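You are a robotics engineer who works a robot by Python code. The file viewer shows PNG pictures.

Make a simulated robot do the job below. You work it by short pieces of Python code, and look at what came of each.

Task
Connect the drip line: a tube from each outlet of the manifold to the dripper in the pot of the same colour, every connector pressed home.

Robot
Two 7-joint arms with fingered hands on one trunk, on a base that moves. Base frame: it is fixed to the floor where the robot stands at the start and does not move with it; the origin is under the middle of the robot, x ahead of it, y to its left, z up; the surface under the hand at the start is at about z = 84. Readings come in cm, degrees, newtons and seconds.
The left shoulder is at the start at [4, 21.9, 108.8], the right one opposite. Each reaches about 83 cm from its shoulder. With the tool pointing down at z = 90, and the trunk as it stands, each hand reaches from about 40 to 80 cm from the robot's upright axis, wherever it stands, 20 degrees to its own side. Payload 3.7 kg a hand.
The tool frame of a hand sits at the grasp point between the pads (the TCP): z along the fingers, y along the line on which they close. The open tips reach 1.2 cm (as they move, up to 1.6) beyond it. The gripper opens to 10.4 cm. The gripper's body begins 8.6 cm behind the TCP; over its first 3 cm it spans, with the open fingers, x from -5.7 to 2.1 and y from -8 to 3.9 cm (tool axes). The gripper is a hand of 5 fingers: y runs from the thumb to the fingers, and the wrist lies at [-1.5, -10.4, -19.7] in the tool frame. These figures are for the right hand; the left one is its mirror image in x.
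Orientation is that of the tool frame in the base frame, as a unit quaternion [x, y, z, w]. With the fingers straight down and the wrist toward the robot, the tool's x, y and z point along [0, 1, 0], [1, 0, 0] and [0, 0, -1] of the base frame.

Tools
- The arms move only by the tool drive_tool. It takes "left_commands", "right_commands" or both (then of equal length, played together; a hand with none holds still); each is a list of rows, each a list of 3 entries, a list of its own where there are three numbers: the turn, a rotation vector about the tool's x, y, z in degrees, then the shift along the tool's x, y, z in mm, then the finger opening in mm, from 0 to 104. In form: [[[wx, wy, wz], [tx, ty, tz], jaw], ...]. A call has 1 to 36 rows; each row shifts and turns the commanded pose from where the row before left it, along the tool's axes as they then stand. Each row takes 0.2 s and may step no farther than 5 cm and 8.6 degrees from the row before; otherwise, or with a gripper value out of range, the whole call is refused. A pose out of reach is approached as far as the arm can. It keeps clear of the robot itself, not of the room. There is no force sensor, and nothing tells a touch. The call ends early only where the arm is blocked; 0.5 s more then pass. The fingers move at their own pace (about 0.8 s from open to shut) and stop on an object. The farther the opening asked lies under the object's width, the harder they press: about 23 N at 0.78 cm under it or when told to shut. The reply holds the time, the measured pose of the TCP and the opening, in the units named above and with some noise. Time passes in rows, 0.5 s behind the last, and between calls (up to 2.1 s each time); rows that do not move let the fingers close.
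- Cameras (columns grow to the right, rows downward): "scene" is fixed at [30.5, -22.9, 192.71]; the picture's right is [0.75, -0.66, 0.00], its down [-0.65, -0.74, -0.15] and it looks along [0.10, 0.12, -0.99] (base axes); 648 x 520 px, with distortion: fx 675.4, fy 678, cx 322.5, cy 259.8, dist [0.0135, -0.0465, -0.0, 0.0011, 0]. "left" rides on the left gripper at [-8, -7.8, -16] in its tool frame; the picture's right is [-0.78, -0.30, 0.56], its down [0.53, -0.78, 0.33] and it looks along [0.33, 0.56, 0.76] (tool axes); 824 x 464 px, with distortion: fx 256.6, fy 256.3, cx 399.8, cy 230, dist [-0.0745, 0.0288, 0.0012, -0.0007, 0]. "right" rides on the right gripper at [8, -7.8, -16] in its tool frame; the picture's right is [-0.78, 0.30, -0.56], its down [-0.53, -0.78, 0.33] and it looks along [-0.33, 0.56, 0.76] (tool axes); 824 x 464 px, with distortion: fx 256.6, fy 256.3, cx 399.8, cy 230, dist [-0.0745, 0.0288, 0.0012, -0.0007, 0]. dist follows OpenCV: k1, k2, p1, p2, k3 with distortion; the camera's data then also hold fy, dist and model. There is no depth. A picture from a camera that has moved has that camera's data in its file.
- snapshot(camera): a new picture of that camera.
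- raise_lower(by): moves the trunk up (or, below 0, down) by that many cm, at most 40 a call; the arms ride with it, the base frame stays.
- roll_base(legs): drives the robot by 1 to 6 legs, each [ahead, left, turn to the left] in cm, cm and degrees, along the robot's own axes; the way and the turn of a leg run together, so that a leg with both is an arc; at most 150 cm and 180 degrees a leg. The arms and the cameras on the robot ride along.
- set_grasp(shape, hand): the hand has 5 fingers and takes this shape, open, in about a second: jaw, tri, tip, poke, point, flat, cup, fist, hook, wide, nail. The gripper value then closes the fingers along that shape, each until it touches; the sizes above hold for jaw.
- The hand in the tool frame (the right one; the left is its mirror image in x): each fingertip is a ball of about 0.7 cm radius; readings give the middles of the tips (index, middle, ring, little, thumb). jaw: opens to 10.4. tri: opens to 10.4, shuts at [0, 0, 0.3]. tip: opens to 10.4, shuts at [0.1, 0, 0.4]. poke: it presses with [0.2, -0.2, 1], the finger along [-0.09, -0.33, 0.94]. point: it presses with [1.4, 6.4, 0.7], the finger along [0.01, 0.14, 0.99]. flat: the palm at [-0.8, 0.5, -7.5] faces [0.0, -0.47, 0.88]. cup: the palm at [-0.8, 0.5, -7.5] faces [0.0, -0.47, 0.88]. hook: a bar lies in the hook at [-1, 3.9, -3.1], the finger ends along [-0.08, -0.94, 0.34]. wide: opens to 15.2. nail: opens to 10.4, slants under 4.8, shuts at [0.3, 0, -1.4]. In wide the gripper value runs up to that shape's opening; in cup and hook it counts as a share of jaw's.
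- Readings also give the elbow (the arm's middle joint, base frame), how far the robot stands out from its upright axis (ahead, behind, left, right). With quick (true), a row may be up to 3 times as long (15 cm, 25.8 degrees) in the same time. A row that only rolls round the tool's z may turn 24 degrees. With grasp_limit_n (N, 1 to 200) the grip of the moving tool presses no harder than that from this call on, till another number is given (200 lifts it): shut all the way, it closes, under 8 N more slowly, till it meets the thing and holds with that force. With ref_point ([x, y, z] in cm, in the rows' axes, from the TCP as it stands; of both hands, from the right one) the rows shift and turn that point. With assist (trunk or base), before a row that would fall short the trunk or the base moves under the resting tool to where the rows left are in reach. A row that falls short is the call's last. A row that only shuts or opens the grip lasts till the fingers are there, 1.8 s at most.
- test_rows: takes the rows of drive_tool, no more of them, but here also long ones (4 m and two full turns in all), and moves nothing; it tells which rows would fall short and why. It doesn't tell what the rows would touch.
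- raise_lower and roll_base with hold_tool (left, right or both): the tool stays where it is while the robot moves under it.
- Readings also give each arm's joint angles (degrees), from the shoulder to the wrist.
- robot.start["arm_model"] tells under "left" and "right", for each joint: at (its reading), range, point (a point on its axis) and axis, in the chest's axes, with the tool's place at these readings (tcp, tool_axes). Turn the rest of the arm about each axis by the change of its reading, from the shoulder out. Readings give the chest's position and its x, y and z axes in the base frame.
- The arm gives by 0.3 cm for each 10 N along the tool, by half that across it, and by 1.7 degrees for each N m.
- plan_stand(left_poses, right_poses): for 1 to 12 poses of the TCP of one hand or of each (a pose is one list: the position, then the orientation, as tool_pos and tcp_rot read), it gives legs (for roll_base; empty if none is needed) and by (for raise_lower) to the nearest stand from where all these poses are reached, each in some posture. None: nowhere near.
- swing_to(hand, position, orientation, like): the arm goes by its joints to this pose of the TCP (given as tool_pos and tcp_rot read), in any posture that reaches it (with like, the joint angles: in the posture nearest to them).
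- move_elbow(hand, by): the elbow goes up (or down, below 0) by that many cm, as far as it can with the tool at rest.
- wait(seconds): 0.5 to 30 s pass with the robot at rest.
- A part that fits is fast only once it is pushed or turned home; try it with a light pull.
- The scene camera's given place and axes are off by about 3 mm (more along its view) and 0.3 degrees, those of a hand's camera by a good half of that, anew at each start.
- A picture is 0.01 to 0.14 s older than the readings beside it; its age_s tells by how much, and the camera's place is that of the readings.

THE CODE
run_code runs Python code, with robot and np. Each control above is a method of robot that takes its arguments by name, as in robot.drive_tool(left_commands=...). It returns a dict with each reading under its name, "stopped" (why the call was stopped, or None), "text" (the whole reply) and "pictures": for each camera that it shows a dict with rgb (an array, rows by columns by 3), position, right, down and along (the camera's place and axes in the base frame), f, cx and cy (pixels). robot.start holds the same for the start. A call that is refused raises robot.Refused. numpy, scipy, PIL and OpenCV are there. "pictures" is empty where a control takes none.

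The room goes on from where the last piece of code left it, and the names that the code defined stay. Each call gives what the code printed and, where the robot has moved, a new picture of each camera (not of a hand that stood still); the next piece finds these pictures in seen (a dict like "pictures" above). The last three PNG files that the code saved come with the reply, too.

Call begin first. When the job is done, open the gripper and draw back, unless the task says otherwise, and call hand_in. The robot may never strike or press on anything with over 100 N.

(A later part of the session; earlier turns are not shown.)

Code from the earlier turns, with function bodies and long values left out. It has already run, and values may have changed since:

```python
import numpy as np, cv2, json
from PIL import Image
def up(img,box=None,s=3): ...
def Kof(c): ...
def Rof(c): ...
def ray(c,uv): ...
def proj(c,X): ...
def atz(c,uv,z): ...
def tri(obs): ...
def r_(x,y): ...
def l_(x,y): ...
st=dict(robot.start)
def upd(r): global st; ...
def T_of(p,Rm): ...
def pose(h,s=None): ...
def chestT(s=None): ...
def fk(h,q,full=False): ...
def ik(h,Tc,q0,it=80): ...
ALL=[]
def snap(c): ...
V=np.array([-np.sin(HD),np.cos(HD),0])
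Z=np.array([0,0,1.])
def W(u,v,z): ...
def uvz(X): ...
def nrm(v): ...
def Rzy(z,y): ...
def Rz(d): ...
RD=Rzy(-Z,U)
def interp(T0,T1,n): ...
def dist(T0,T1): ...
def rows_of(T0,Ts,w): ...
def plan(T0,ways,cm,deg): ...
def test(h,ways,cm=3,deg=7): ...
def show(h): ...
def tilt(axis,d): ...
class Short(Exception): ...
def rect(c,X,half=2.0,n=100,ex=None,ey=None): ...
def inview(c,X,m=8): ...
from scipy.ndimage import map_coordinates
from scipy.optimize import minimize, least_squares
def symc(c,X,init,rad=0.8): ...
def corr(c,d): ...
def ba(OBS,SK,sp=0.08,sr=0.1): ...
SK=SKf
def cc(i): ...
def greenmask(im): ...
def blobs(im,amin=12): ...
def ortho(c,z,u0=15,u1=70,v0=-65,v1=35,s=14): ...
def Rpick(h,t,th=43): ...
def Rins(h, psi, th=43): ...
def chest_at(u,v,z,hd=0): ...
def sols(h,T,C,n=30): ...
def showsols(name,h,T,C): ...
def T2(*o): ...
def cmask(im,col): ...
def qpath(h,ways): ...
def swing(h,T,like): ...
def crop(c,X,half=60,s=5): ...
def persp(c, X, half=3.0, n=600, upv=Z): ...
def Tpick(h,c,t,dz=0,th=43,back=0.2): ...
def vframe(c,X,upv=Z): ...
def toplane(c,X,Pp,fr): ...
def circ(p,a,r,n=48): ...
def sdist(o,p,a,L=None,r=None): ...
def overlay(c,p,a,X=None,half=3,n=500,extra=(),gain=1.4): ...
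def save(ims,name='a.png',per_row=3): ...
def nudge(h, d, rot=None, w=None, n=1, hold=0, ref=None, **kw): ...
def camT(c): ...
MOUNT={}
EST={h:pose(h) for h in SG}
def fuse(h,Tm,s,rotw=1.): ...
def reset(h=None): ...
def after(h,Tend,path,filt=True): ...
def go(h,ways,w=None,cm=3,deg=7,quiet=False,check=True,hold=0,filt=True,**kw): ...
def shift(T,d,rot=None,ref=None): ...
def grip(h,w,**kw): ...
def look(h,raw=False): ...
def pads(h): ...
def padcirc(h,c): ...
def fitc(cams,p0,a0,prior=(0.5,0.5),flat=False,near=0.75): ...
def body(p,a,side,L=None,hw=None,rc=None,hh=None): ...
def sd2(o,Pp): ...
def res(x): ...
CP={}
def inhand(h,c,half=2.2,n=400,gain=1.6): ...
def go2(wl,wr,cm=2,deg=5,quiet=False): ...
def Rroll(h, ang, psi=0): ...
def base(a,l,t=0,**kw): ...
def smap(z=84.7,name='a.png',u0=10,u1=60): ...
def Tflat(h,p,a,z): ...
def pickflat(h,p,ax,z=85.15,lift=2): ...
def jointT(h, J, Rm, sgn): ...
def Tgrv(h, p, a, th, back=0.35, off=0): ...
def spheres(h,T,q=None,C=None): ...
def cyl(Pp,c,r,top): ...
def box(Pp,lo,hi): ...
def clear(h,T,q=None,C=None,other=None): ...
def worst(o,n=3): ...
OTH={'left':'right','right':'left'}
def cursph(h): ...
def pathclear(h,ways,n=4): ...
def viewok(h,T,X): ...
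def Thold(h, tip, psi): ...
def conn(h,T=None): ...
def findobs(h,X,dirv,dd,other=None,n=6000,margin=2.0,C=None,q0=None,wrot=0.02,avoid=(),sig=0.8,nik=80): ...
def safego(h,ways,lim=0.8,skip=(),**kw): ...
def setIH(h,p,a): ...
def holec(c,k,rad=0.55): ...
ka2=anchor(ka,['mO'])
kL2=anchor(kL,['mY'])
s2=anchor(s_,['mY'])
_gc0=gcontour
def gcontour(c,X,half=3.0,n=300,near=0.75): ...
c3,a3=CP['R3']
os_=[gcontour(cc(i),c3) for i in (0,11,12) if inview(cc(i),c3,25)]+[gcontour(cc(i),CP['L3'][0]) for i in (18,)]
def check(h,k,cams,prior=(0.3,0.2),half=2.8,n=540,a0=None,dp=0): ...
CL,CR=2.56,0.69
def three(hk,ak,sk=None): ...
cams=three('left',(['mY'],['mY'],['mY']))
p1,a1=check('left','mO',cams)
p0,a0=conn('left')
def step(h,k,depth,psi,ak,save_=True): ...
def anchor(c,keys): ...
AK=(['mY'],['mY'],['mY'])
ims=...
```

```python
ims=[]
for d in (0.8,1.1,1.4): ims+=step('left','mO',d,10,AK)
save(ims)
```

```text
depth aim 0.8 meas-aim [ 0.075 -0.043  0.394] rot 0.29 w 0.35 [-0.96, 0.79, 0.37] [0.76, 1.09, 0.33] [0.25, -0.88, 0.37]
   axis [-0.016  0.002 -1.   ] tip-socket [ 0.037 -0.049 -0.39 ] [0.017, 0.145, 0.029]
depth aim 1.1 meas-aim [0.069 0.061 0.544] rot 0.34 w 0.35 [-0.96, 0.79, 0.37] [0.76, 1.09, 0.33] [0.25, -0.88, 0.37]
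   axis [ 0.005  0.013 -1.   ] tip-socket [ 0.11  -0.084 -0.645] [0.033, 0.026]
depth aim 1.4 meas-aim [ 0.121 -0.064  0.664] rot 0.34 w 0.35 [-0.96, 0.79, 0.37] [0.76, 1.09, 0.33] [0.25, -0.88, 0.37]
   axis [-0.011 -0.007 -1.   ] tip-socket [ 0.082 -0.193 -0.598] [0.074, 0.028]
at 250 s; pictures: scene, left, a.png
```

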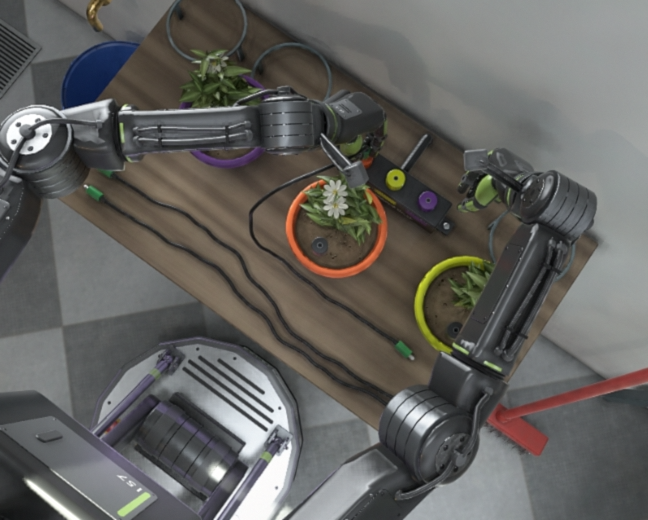

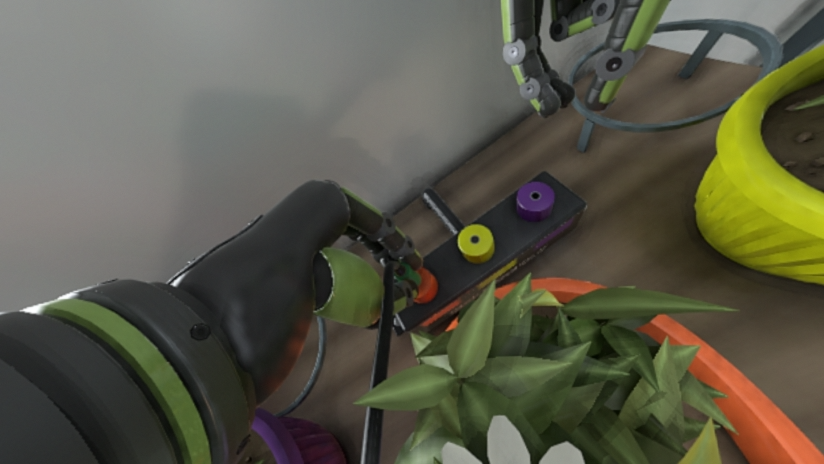

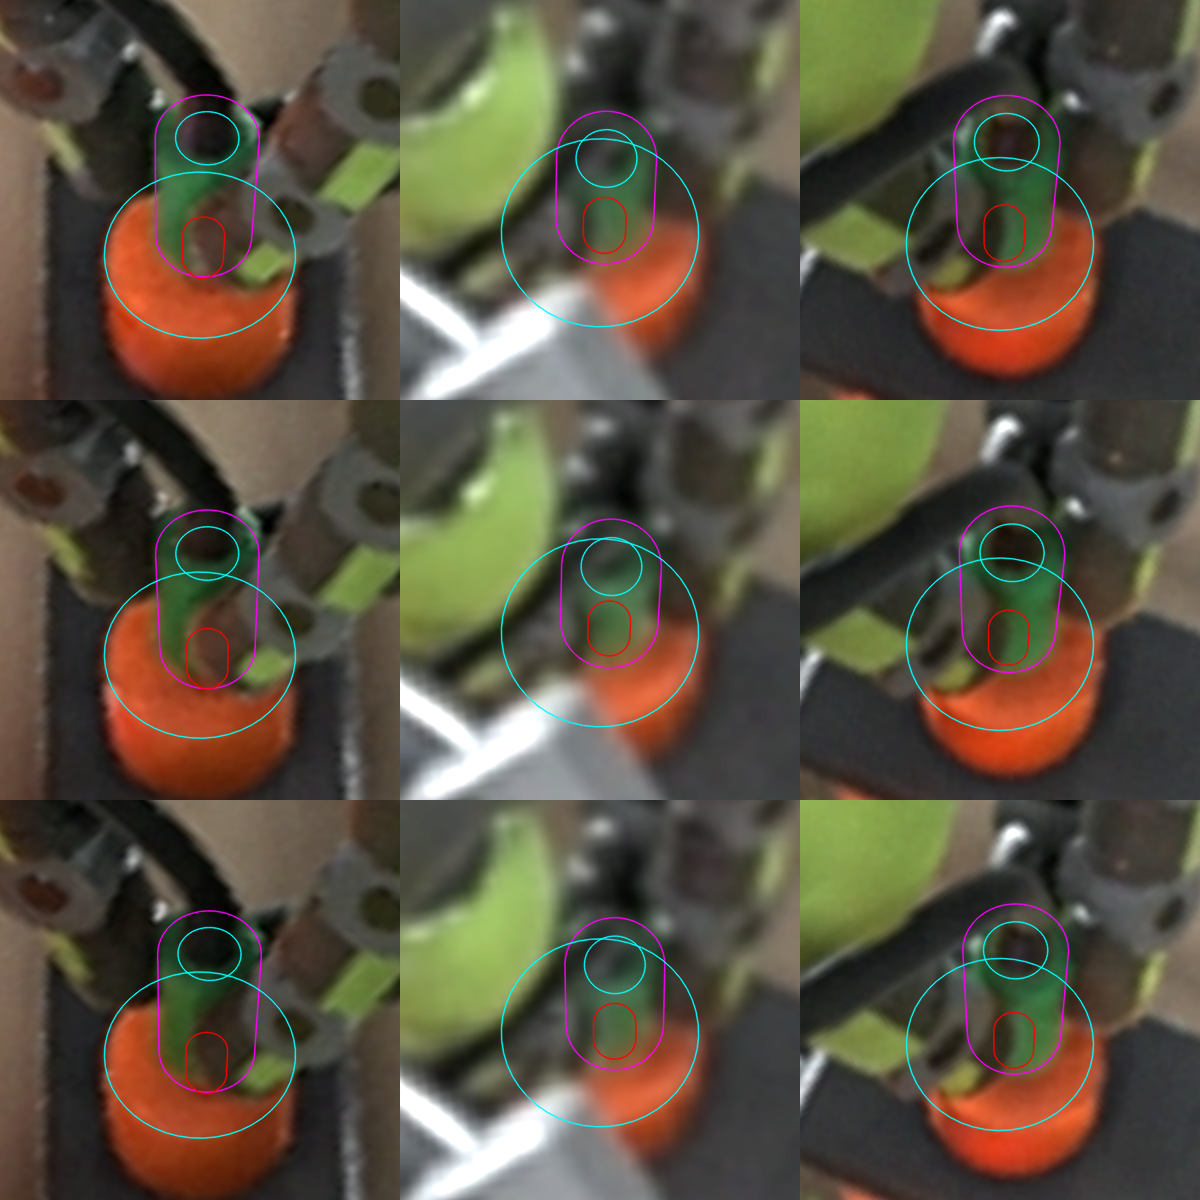

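```python
def grid(im,half):
    n=im.shape[0]
    for g in np.arange(-4,4.1,0.5):
        for g2 in np.arange(-4,4.1,0.5): cv2.circle(im,(int(n/2+g*n/(2*half)),int(n/2+g2*n/(2*half))),1,(255,255,0),-1)
    return im
rs_=[c for c in ALL if c['name']=='right'][-5:];ls_=[c for c in ALL if c['name']=='left'][-5:]
X=SK['mO']+1.5*Z
ims=[grid(overlay(dict(cams[0],rgb=c['rgb']),None,None,X=X,half=2.2,n=340,gain=2.2),2.2) for c in rs_]
ims+=[grid(overlay(dict(cams[2],rgb=c['rgb']),None,None,X=conn('left',cams[2]['EST']['left'])[0],half=2.2,n=340,gain=2.2),2.2) for c in ls_]
save(ims,per_row=5)
for c in ls_: print(uvz(c['position']),uvz((chestT(c['st'])@fk('left',c['st']['left_joint angles']))[:3,3]),uvz(c['st']['left_tool_pos']))
```

```text
[ 45.237 -19.103 111.31 ] [ 52.646 -15.633  94.106] [ 52.811 -15.564  93.87 ]
[ 45.343 -19.005 111.28 ] [ 52.701 -15.558  93.879] [ 52.984 -15.617  93.63 ]
[ 45.324 -18.867 111.34 ] [ 52.777 -15.52   93.82 ] [ 52.989 -15.638  93.71 ]
[ 45.473 -18.975 111.08 ] [ 52.824 -15.589  93.639] [ 52.983 -15.534  93.56 ]
[ 45.317 -18.896 110.96 ] [ 52.883 -15.617  93.594] [ 53.035 -15.66   93.38 ]
at 250 s; pictures: a.png
```

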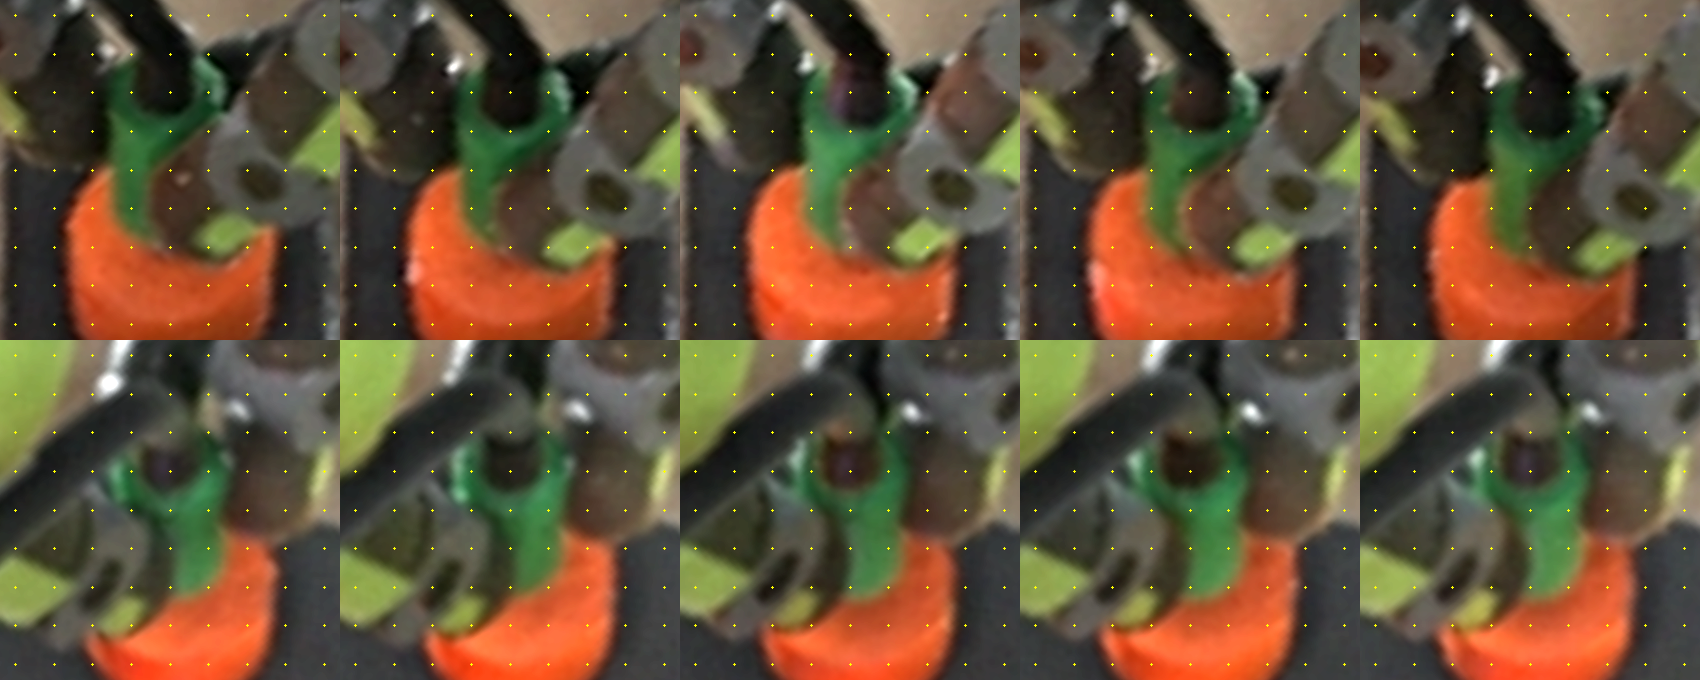

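```python
def fkpos(h): return uvz((chestT()@fk(h,st[h+'_joint angles']))[:3,3])
def push(h,k,depths,psi,obs):
    top=[];bot=[]
    for d in depths:
        T=Thold(h,SK[k]-d*Z,psi);go(h,T,cm=0.2,deg=2,filt=False,quiet=True,check=False)
        c1=snap(OTH[h]);c3=look(h);camz=ALL[-1]['position'][2]-(T@MOUNT[h])[2,3]
        e=uvz(pose(h)[:3,3]-T[:3,3]);print('aim %.2f'%d,'give',e.round(2),'cam give %.2f'%camz,'hand depth %.2f'%(d-(e[2]+camz)/2),'fk',fkpos(h).round(2),'w',st[h+'_width'])
        top.append(grid(overlay(dict(obs,rgb=c1['rgb']),None,None,X=SK[k]+1.5*Z,half=2.2,n=340,gain=2.0),2.2))
        bot.append(grid(overlay(c3,None,None,X=conn(h)[0],half=2.2,n=340,gain=2.0),2.2))
    save(top+bot,per_row=len(depths))
push('left','mO',[1.4,1.7,2.0],10,cams[0])
```

```text
aim 1.40 give [ 0.13 -0.07  0.65] cam give 0.58 hand depth 0.78 fk [ 52.9  -15.58  93.54] w 0.35
aim 1.70 give [0.09 0.06 0.52] cam give 0.58 hand depth 1.15 fk [ 52.9  -15.59  93.2 ] w 0.34
aim 2.00 give [0.01 0.04 0.79] cam give 0.68 hand depth 1.26 fk [ 52.87 -15.63  93.11] w 0.34
at 252 s; pictures: scene, left, a.png
```

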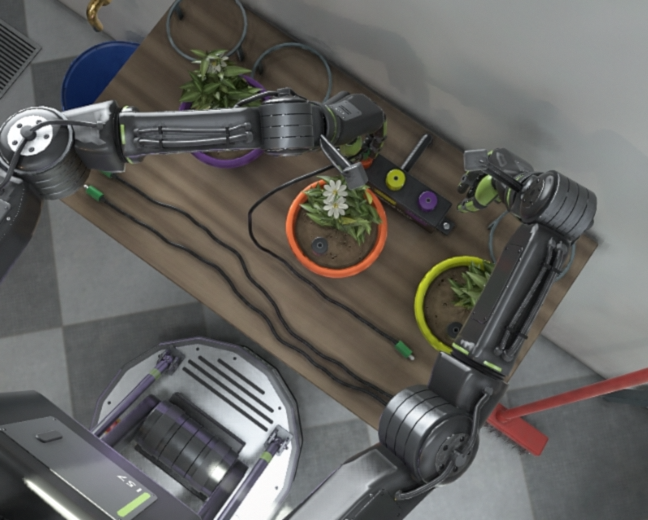

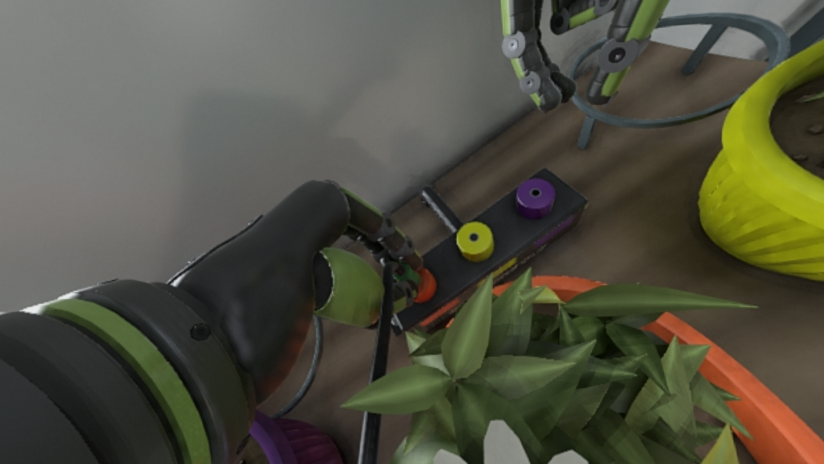

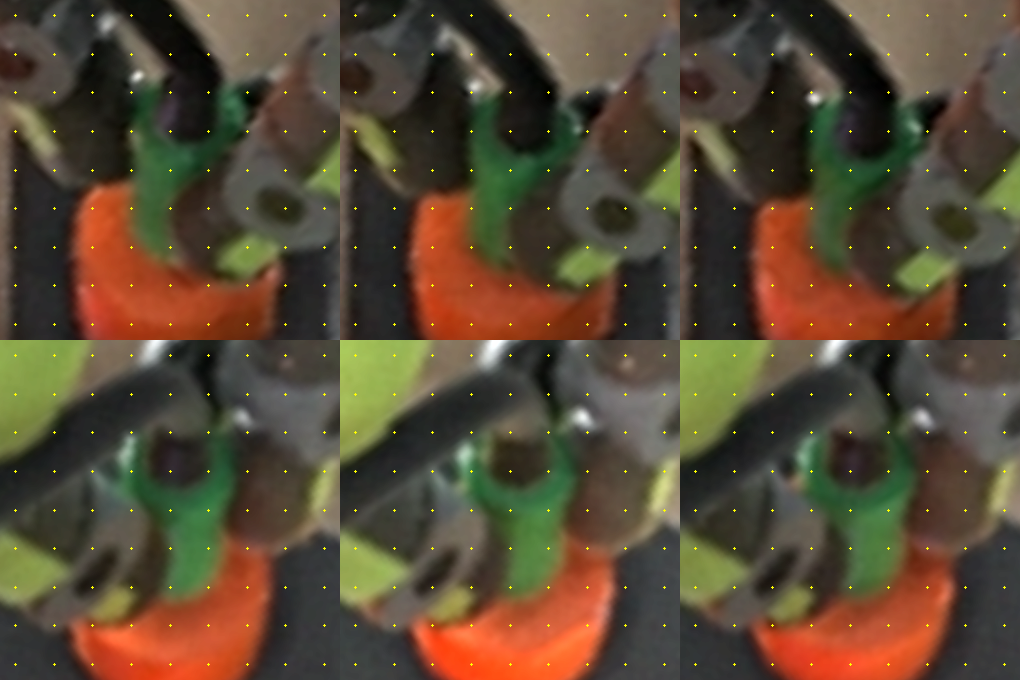

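```python
push('left','mO',[2.3,1.6,1.15,0.9,1.15],10,cams[0])
```

```text
aim 2.30 give [0.04 0.03 1.05] cam give 1.11 hand depth 1.22 fk [ 52.98 -15.6   93.08] w 0.38
aim 1.60 give [0.01 0.03 0.39] cam give 0.30 hand depth 1.25 fk [ 52.93 -15.52  92.93] w 0.38
aim 1.15 give [-0.02  0.05 -0.02] cam give 0.01 hand depth 1.15 fk [ 52.84 -15.57  93.04] w 0.36
aim 0.90 give [ 0.02  0.04 -0.27] cam give -0.24 hand depth 1.15 fk [ 52.8  -15.56  93.16] w 0.18
aim 1.15 give [ 0.04 -0.   -0.01] cam give 0.12 hand depth 1.09 fk [ 52.8  -15.61  93.11] w 0.14
at 256 s; pictures: scene, a.png
```

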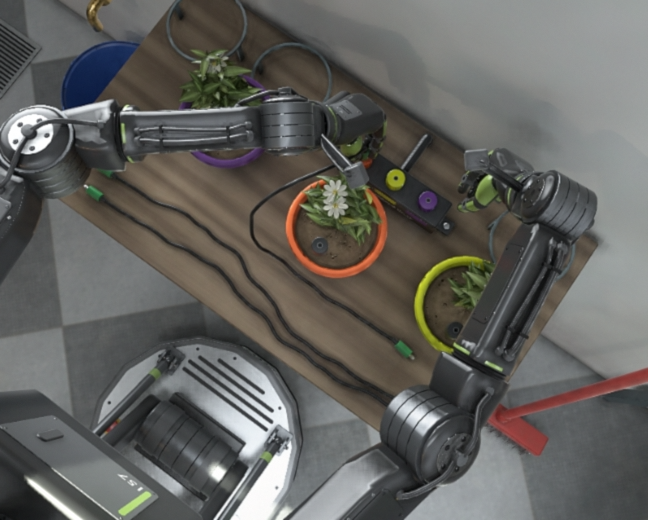

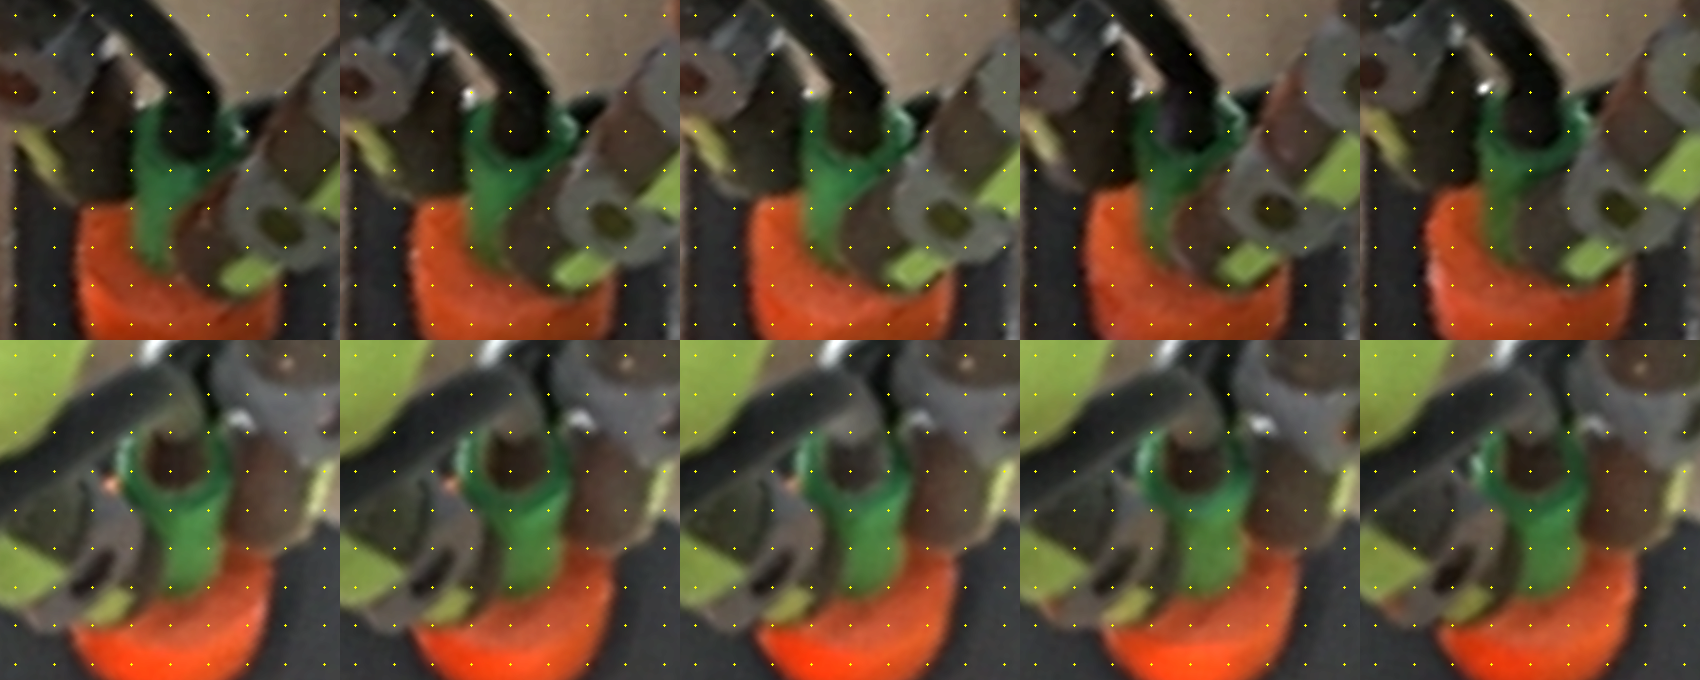

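```python
push('left','mO',[2.1,1.3],10,cams[0])
grip('left',24,grasp_limit_n=200)
Tn=EST['left'].copy()
go('left',[shift(Tn,W(0,0.8,1.0)),shift(Tn,W(0,4,2.5))],cm=0.6)
c1=look('right');c3=look('left');s_=look('scene')
X=SK['mO']+1.3*Z
save([overlay(anchor(c,['mY']),X,-Z,half=4,n=560,gain=1.6,extra=[circ(SK['mO'],Z,1.4)]) for c in (c1,s_,c3)],'b.png')
```

```text
aim 2.10 give [0.07 0.04 0.93] cam give 0.82 hand depth 1.22 fk [ 52.93 -15.5   93.01] w 0.07
aim 1.30 give [0.05 0.03 0.17] cam give 0.03 hand depth 1.20 fk [ 52.88 -15.47  93.15] w 0.07
left width 2.8 tips [-0.89, 2.01, 0.38] [-0.04, -2.39, 0.31]
meas-aim [-0.048 -0.001  0.014] left uvz [ 52.866 -11.596  95.33 ] w 2.61 q [81.5, 19.2, -82.6, 69.6, 64.7, -59.0, 48.2] elb [ 23.52  16.42 114.46]
at 263 s; pictures: scene, left, a.png, b.png
```

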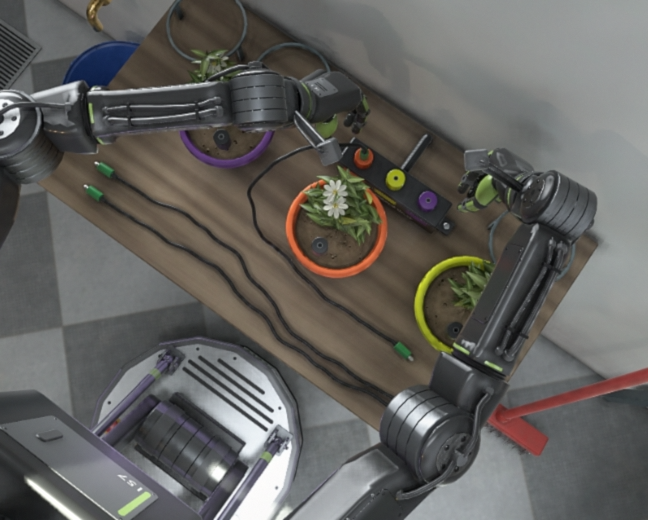

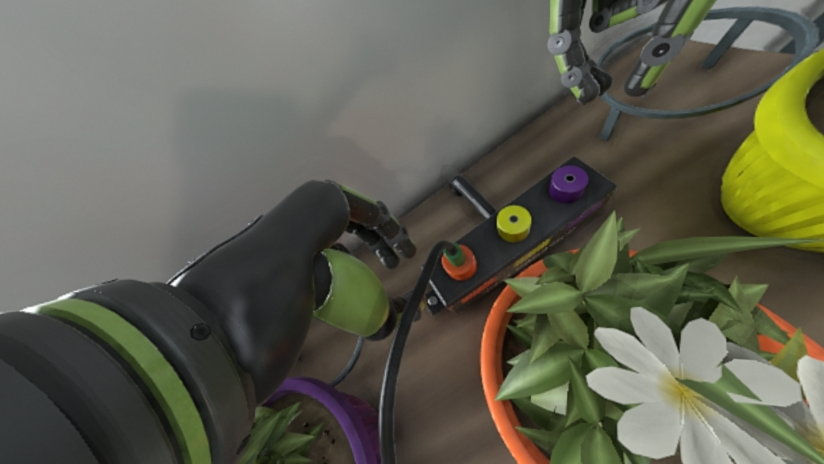

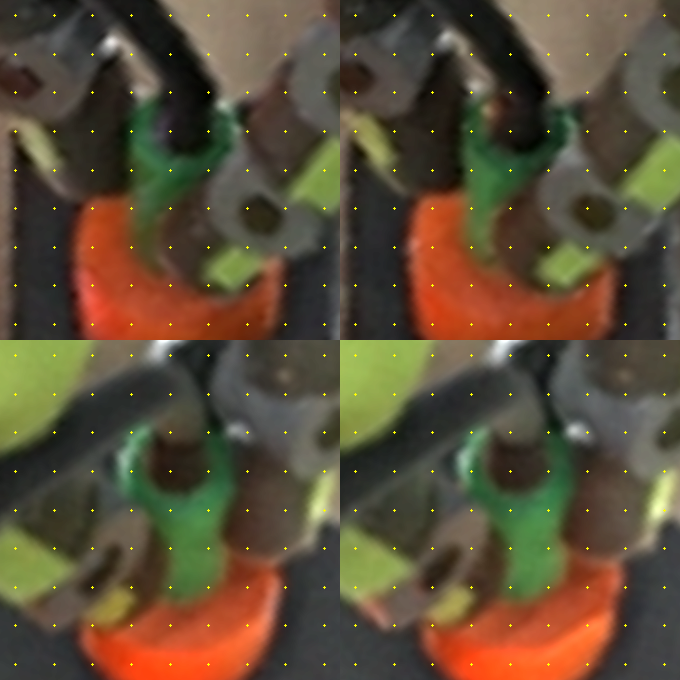

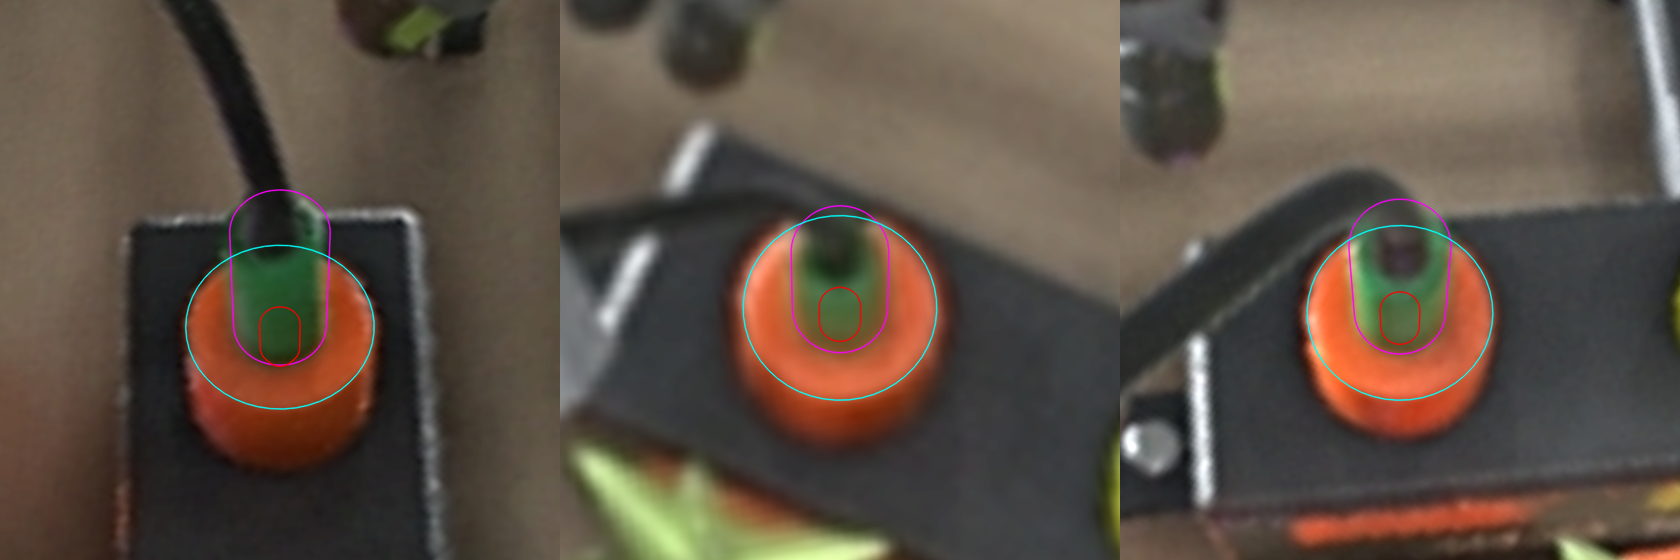

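```python
safego('left',[shift(EST['left'],W(2,2.5,3)),shift(EST['left'],W(2.5,4,13))],cm=1.2)
safego('right',[shift(EST['right'],W(-1,0,13)),T_of(W(34,-40,112),RD)],w=30)
safego('left',[T_of(W(36,2,114),Rroll('left',10)),T_of(W(28,8,114),Rroll('left',10))])
s_=smap()
```

```text
True [('plP', 1.9), ('plO', 4.0), ('mO', 4.6), ('wall', 4.7)] [ 93.  19. -77.  60.  76. -69.  36.]
meas-aim [0.043 0.113 0.013] left uvz [ 55.423  -7.533 108.27 ] w 2.61 q [93.8, 19.4, -77.0, 60.6, 76.6, -69.6, 35.8] elb [ 23.695  16.419 121.09 ]
True [('plY', 3.2), ('wall', 3.6), ('mP', 6.6), ('potY', 7.1)] [  75.   59.  -42.  122.   69. -102.   50.]
meas-aim [-0.18  -0.056 -0.03 ] right uvz [ 33.82  -40.056 111.97 ] w 2.64 q [74.6, 58.2, -41.2, 121.9, 69.1, -103.4, 49.9] elb [ 10.836 -62.295 115.1  ]
True [('plP', 3.7), ('wall', 6.4), ('plO', 9.1), ('dP', 12.4)] [102.  70. -68. 132.  86. -87.  66.]
meas-aim [ 0.159 -0.007 -0.22 ] left uvz [ 28.159   7.993 113.78 ] w 2.62 q [99.5, 70.5, -66.3, 132.4, 85.1, -86.8, 65.8] elb [  4.917  37.207 121.79 ]
at 276 s; pictures: scene, right, left, a.png
```

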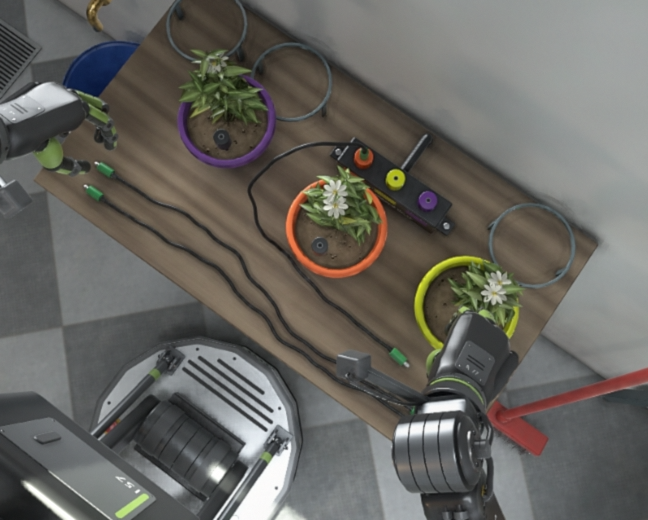

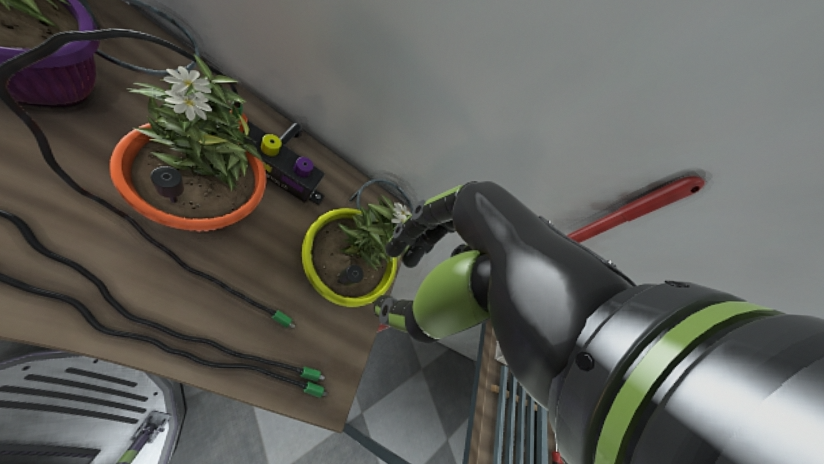

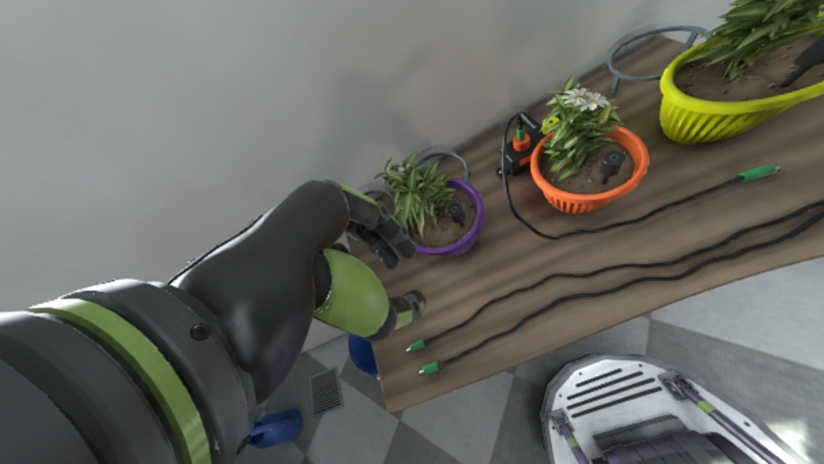

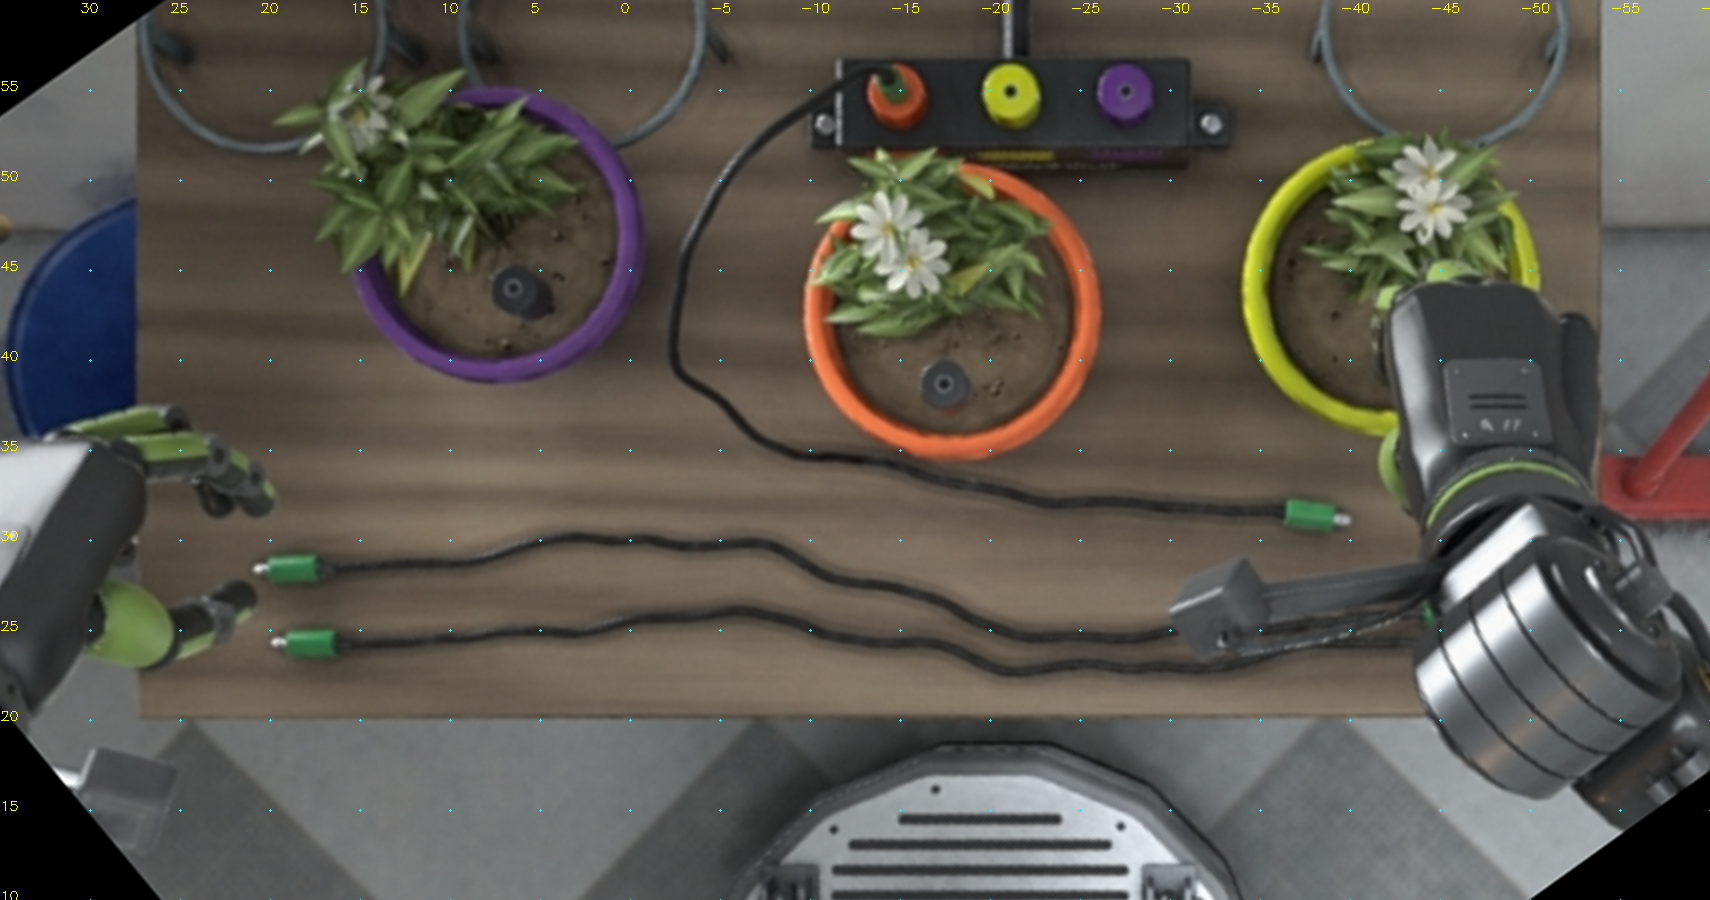

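```python
base(-8,2)
Rt=Rz(-3)@RD
safego('right',[T_of(W(27,-30,104),RD),T_of(W(31,-29,97),Rt),T_of(W(31.8,-29,88.5),Rt)],w=18,lim=0.3)
k=look('right');Image.fromarray(ortho(k,84.6,u0=22,u1=38,v0=-45,v1=-15,s=40)).save('a.png')
print(worst(clear('right',T_of(W(31.8,-29,85.2),Rt))))
```

```text
chest [-18.696 -11.959 118.85 ] [-15.66, -15.86, 13.6]
True [('potO', 2.2), ('potY', 2.3), ('table', 3.0), ('plO', 6.0)] [ 52.  43. -63. 111.  32. -81.  63.]
meas-aim [ 0.084  0.041 -0.08 ] right uvz [ 31.884 -28.959  88.42 ] w 1.89 q [52.1, 42.8, -62.7, 111.4, 32.1, -81.7, 62.8] elb [  5.348 -54.146 104.68 ]
[('table', -0.3), ('potO', 2.2), ('potY', 2.2)]
at 280 s; pictures: scene, right, left, a.png
```

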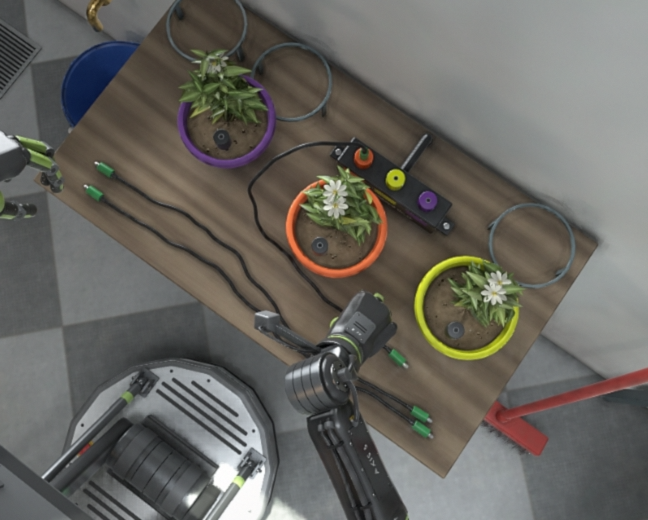

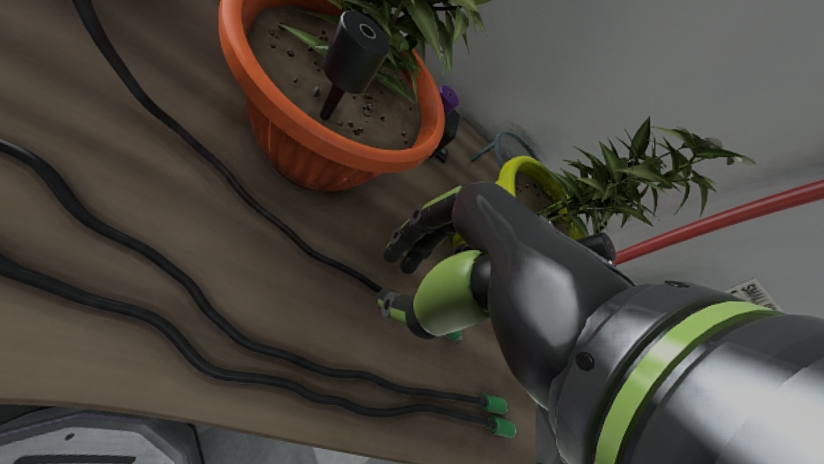

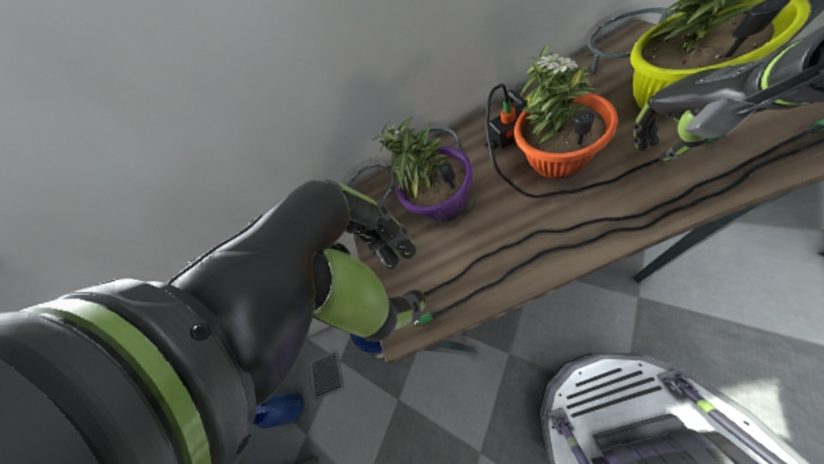

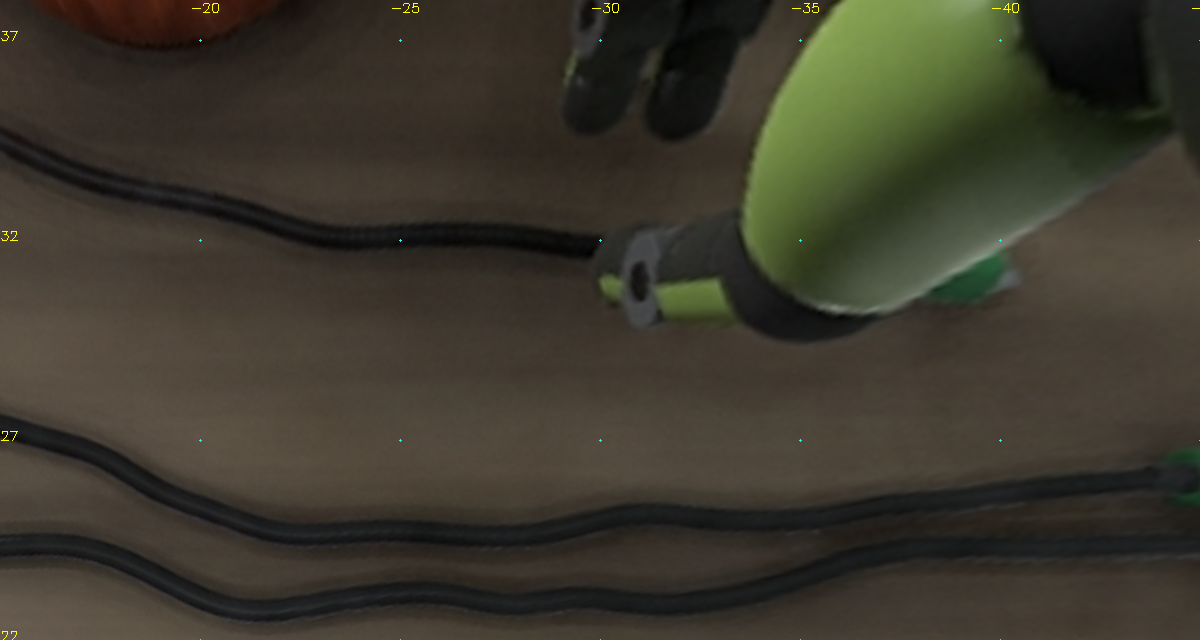

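```python
def pinchtube(h,u,v,Rt,z=85.05,lift=3.5):
    go(h,T_of(W(u,v,z+0.8),Rt),cm=1,quiet=True);go(h,T_of(W(u,v,z),Rt),cm=0.35,filt=False)
    ims=[inhand(h,look(h),half=3)]
    grip(h,0,grasp_limit_n=10);upd(robot.wait(seconds=1.2));ims.append(inhand(h,look(h),half=3))
    go(h,[T_of(W(u,v,z+1),Rt)],cm=0.4,quiet=True);go(h,[T_of(W(u,v,z+lift),Rt)],cm=1);ims.append(inhand(h,look(h),half=3));save(ims)
pinchtube('right',31.95,-29,Rz(-5)@RD)
```

```text
meas-aim [ 0.106 -0.145  0.03 ] right uvz [ 32.056 -29.145  85.08 ] w 1.89 q [48.7, 41.8, -64.0, 108.8, 27.1, -79.0, 65.3] elb [  4.412 -53.59  102.94 ]
right width 0.48 tips [0.85, 0.89, 0.45] [-0.03, -1.19, 0.35]
meas-aim [-0.038 -0.1    0.02 ] right uvz [ 31.912 -29.1    88.57 ] w 0.0 q [52.6, 42.6, -63.2, 111.7, 31.1, -83.1, 65.1] elb [  5.03 -54.1  104.5 ]
at 288 s; pictures: scene, right, a.png
```

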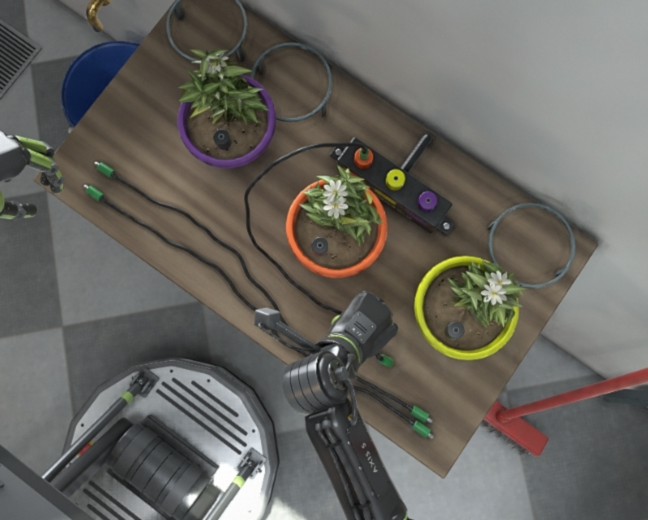

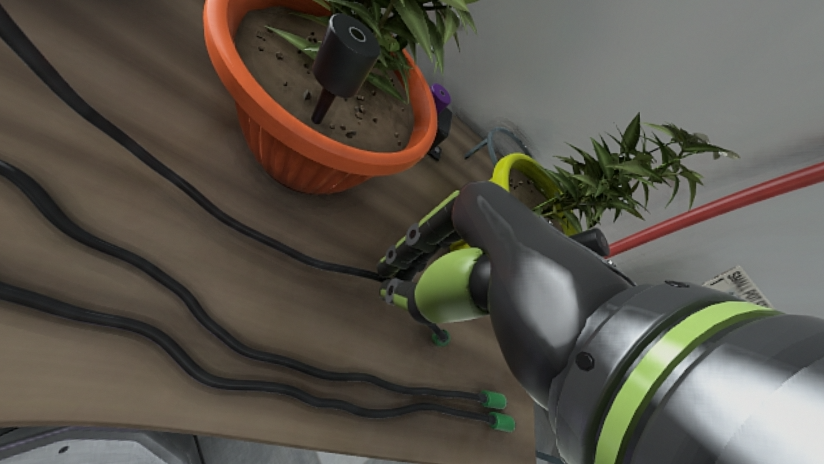

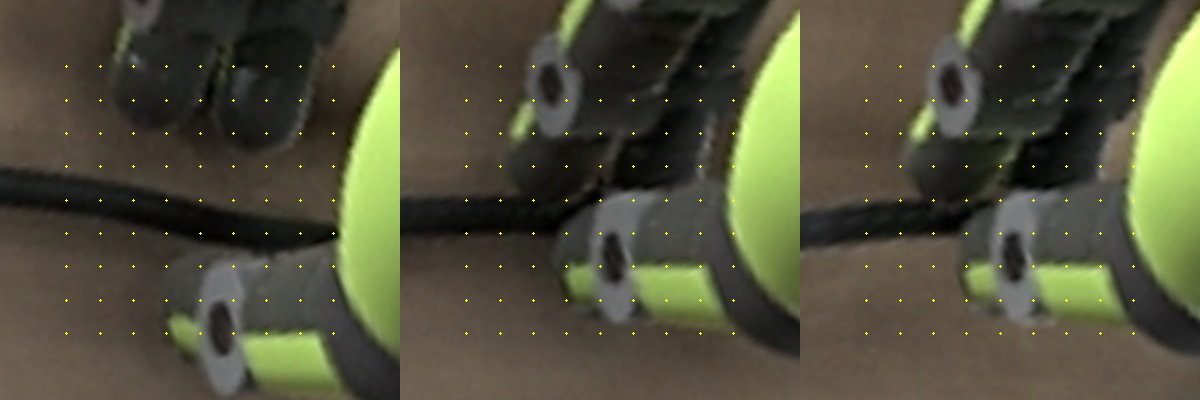

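```python
go('right',[T_of(W(31,-28.5,92),Rz(-10)@RD),T_of(W(21.8,-24.5,92),Rz(-40)@RD),T_of(W(21.8,-24.5,86.8),Rz(-40)@RD)],cm=1.3,deg=5)
save([inhand('right',look('right'),half=3)],'b.png')
```

```text
meas-aim [ 0.097 -0.027 -0.02 ] right uvz [ 21.897 -24.527  86.78 ] w 0.0 q [78.0, 29.6, -102.1, 121.7, 44.6, -106.4, 133.2] elb [ 12.976 -48.048 112.11 ]
at 291 s; pictures: scene, right, b.png
```

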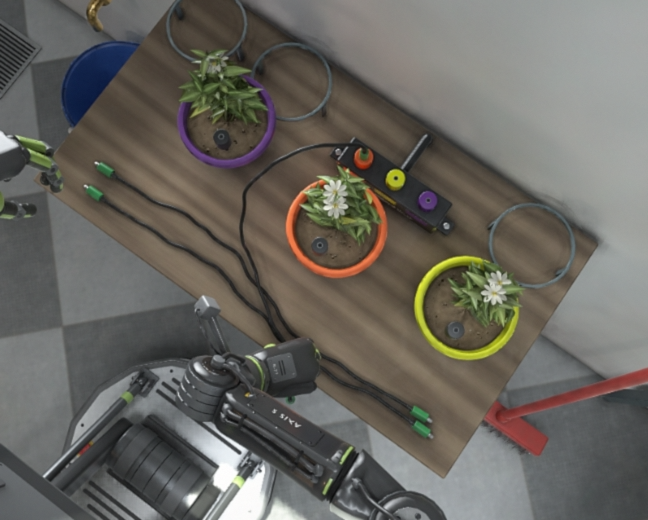

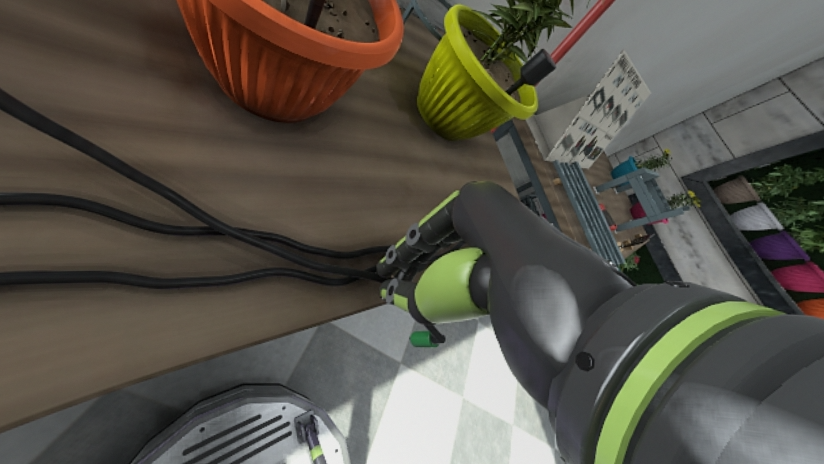

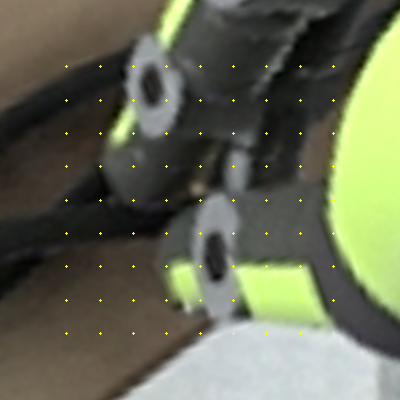

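```python
grip('right',18,grasp_limit_n=200);upd(robot.wait(seconds=0.5))
go('right',[shift(EST['right'],W(0,0,4))],cm=1.5)
k1=look('right')
go('right',[T_of(W(26,-36,94),Rz(-20)@RD)],cm=2)
upd(robot.wait(seconds=1));k2=look('right');s_=smap(name='b.png',u0=5,u1=45)
print([b for b in blobs(k1['rgb'])],[b for b in blobs(k2['rgb'])],[b for b in blobs(s_['rgb'],8)])
```

```text
right width 1.99 tips [0.89, 1.7, 0.44] [0.0, -1.68, 0.31]
meas-aim [ 0.005 -0.1   -0.069] right uvz [ 21.872 -24.5    90.71 ] w 1.99 q [89.3, 28.7, -106.8, 124.1, 54.4, -103.4, 136.8] elb [ 14.192 -47.869 117.93 ]
meas-aim [-0.147 -0.029 -0.02 ] right uvz [ 25.853 -36.029  93.98 ] w 1.99 q [97.2, 58.0, -110.2, 127.5, 46.6, -79.0, 97.9] elb [  3.78  -59.991 120.99 ]
[] [(array([156.174, 408.543]), np.int32(46))] [(array([104.94 , 169.866]), np.int32(67)), (array([ 94.309, 193.21 ]), np.int32(81)), (array([420.717, 421.259]), np.int32(212))]
at 299 s; pictures: scene, right, b.png
```

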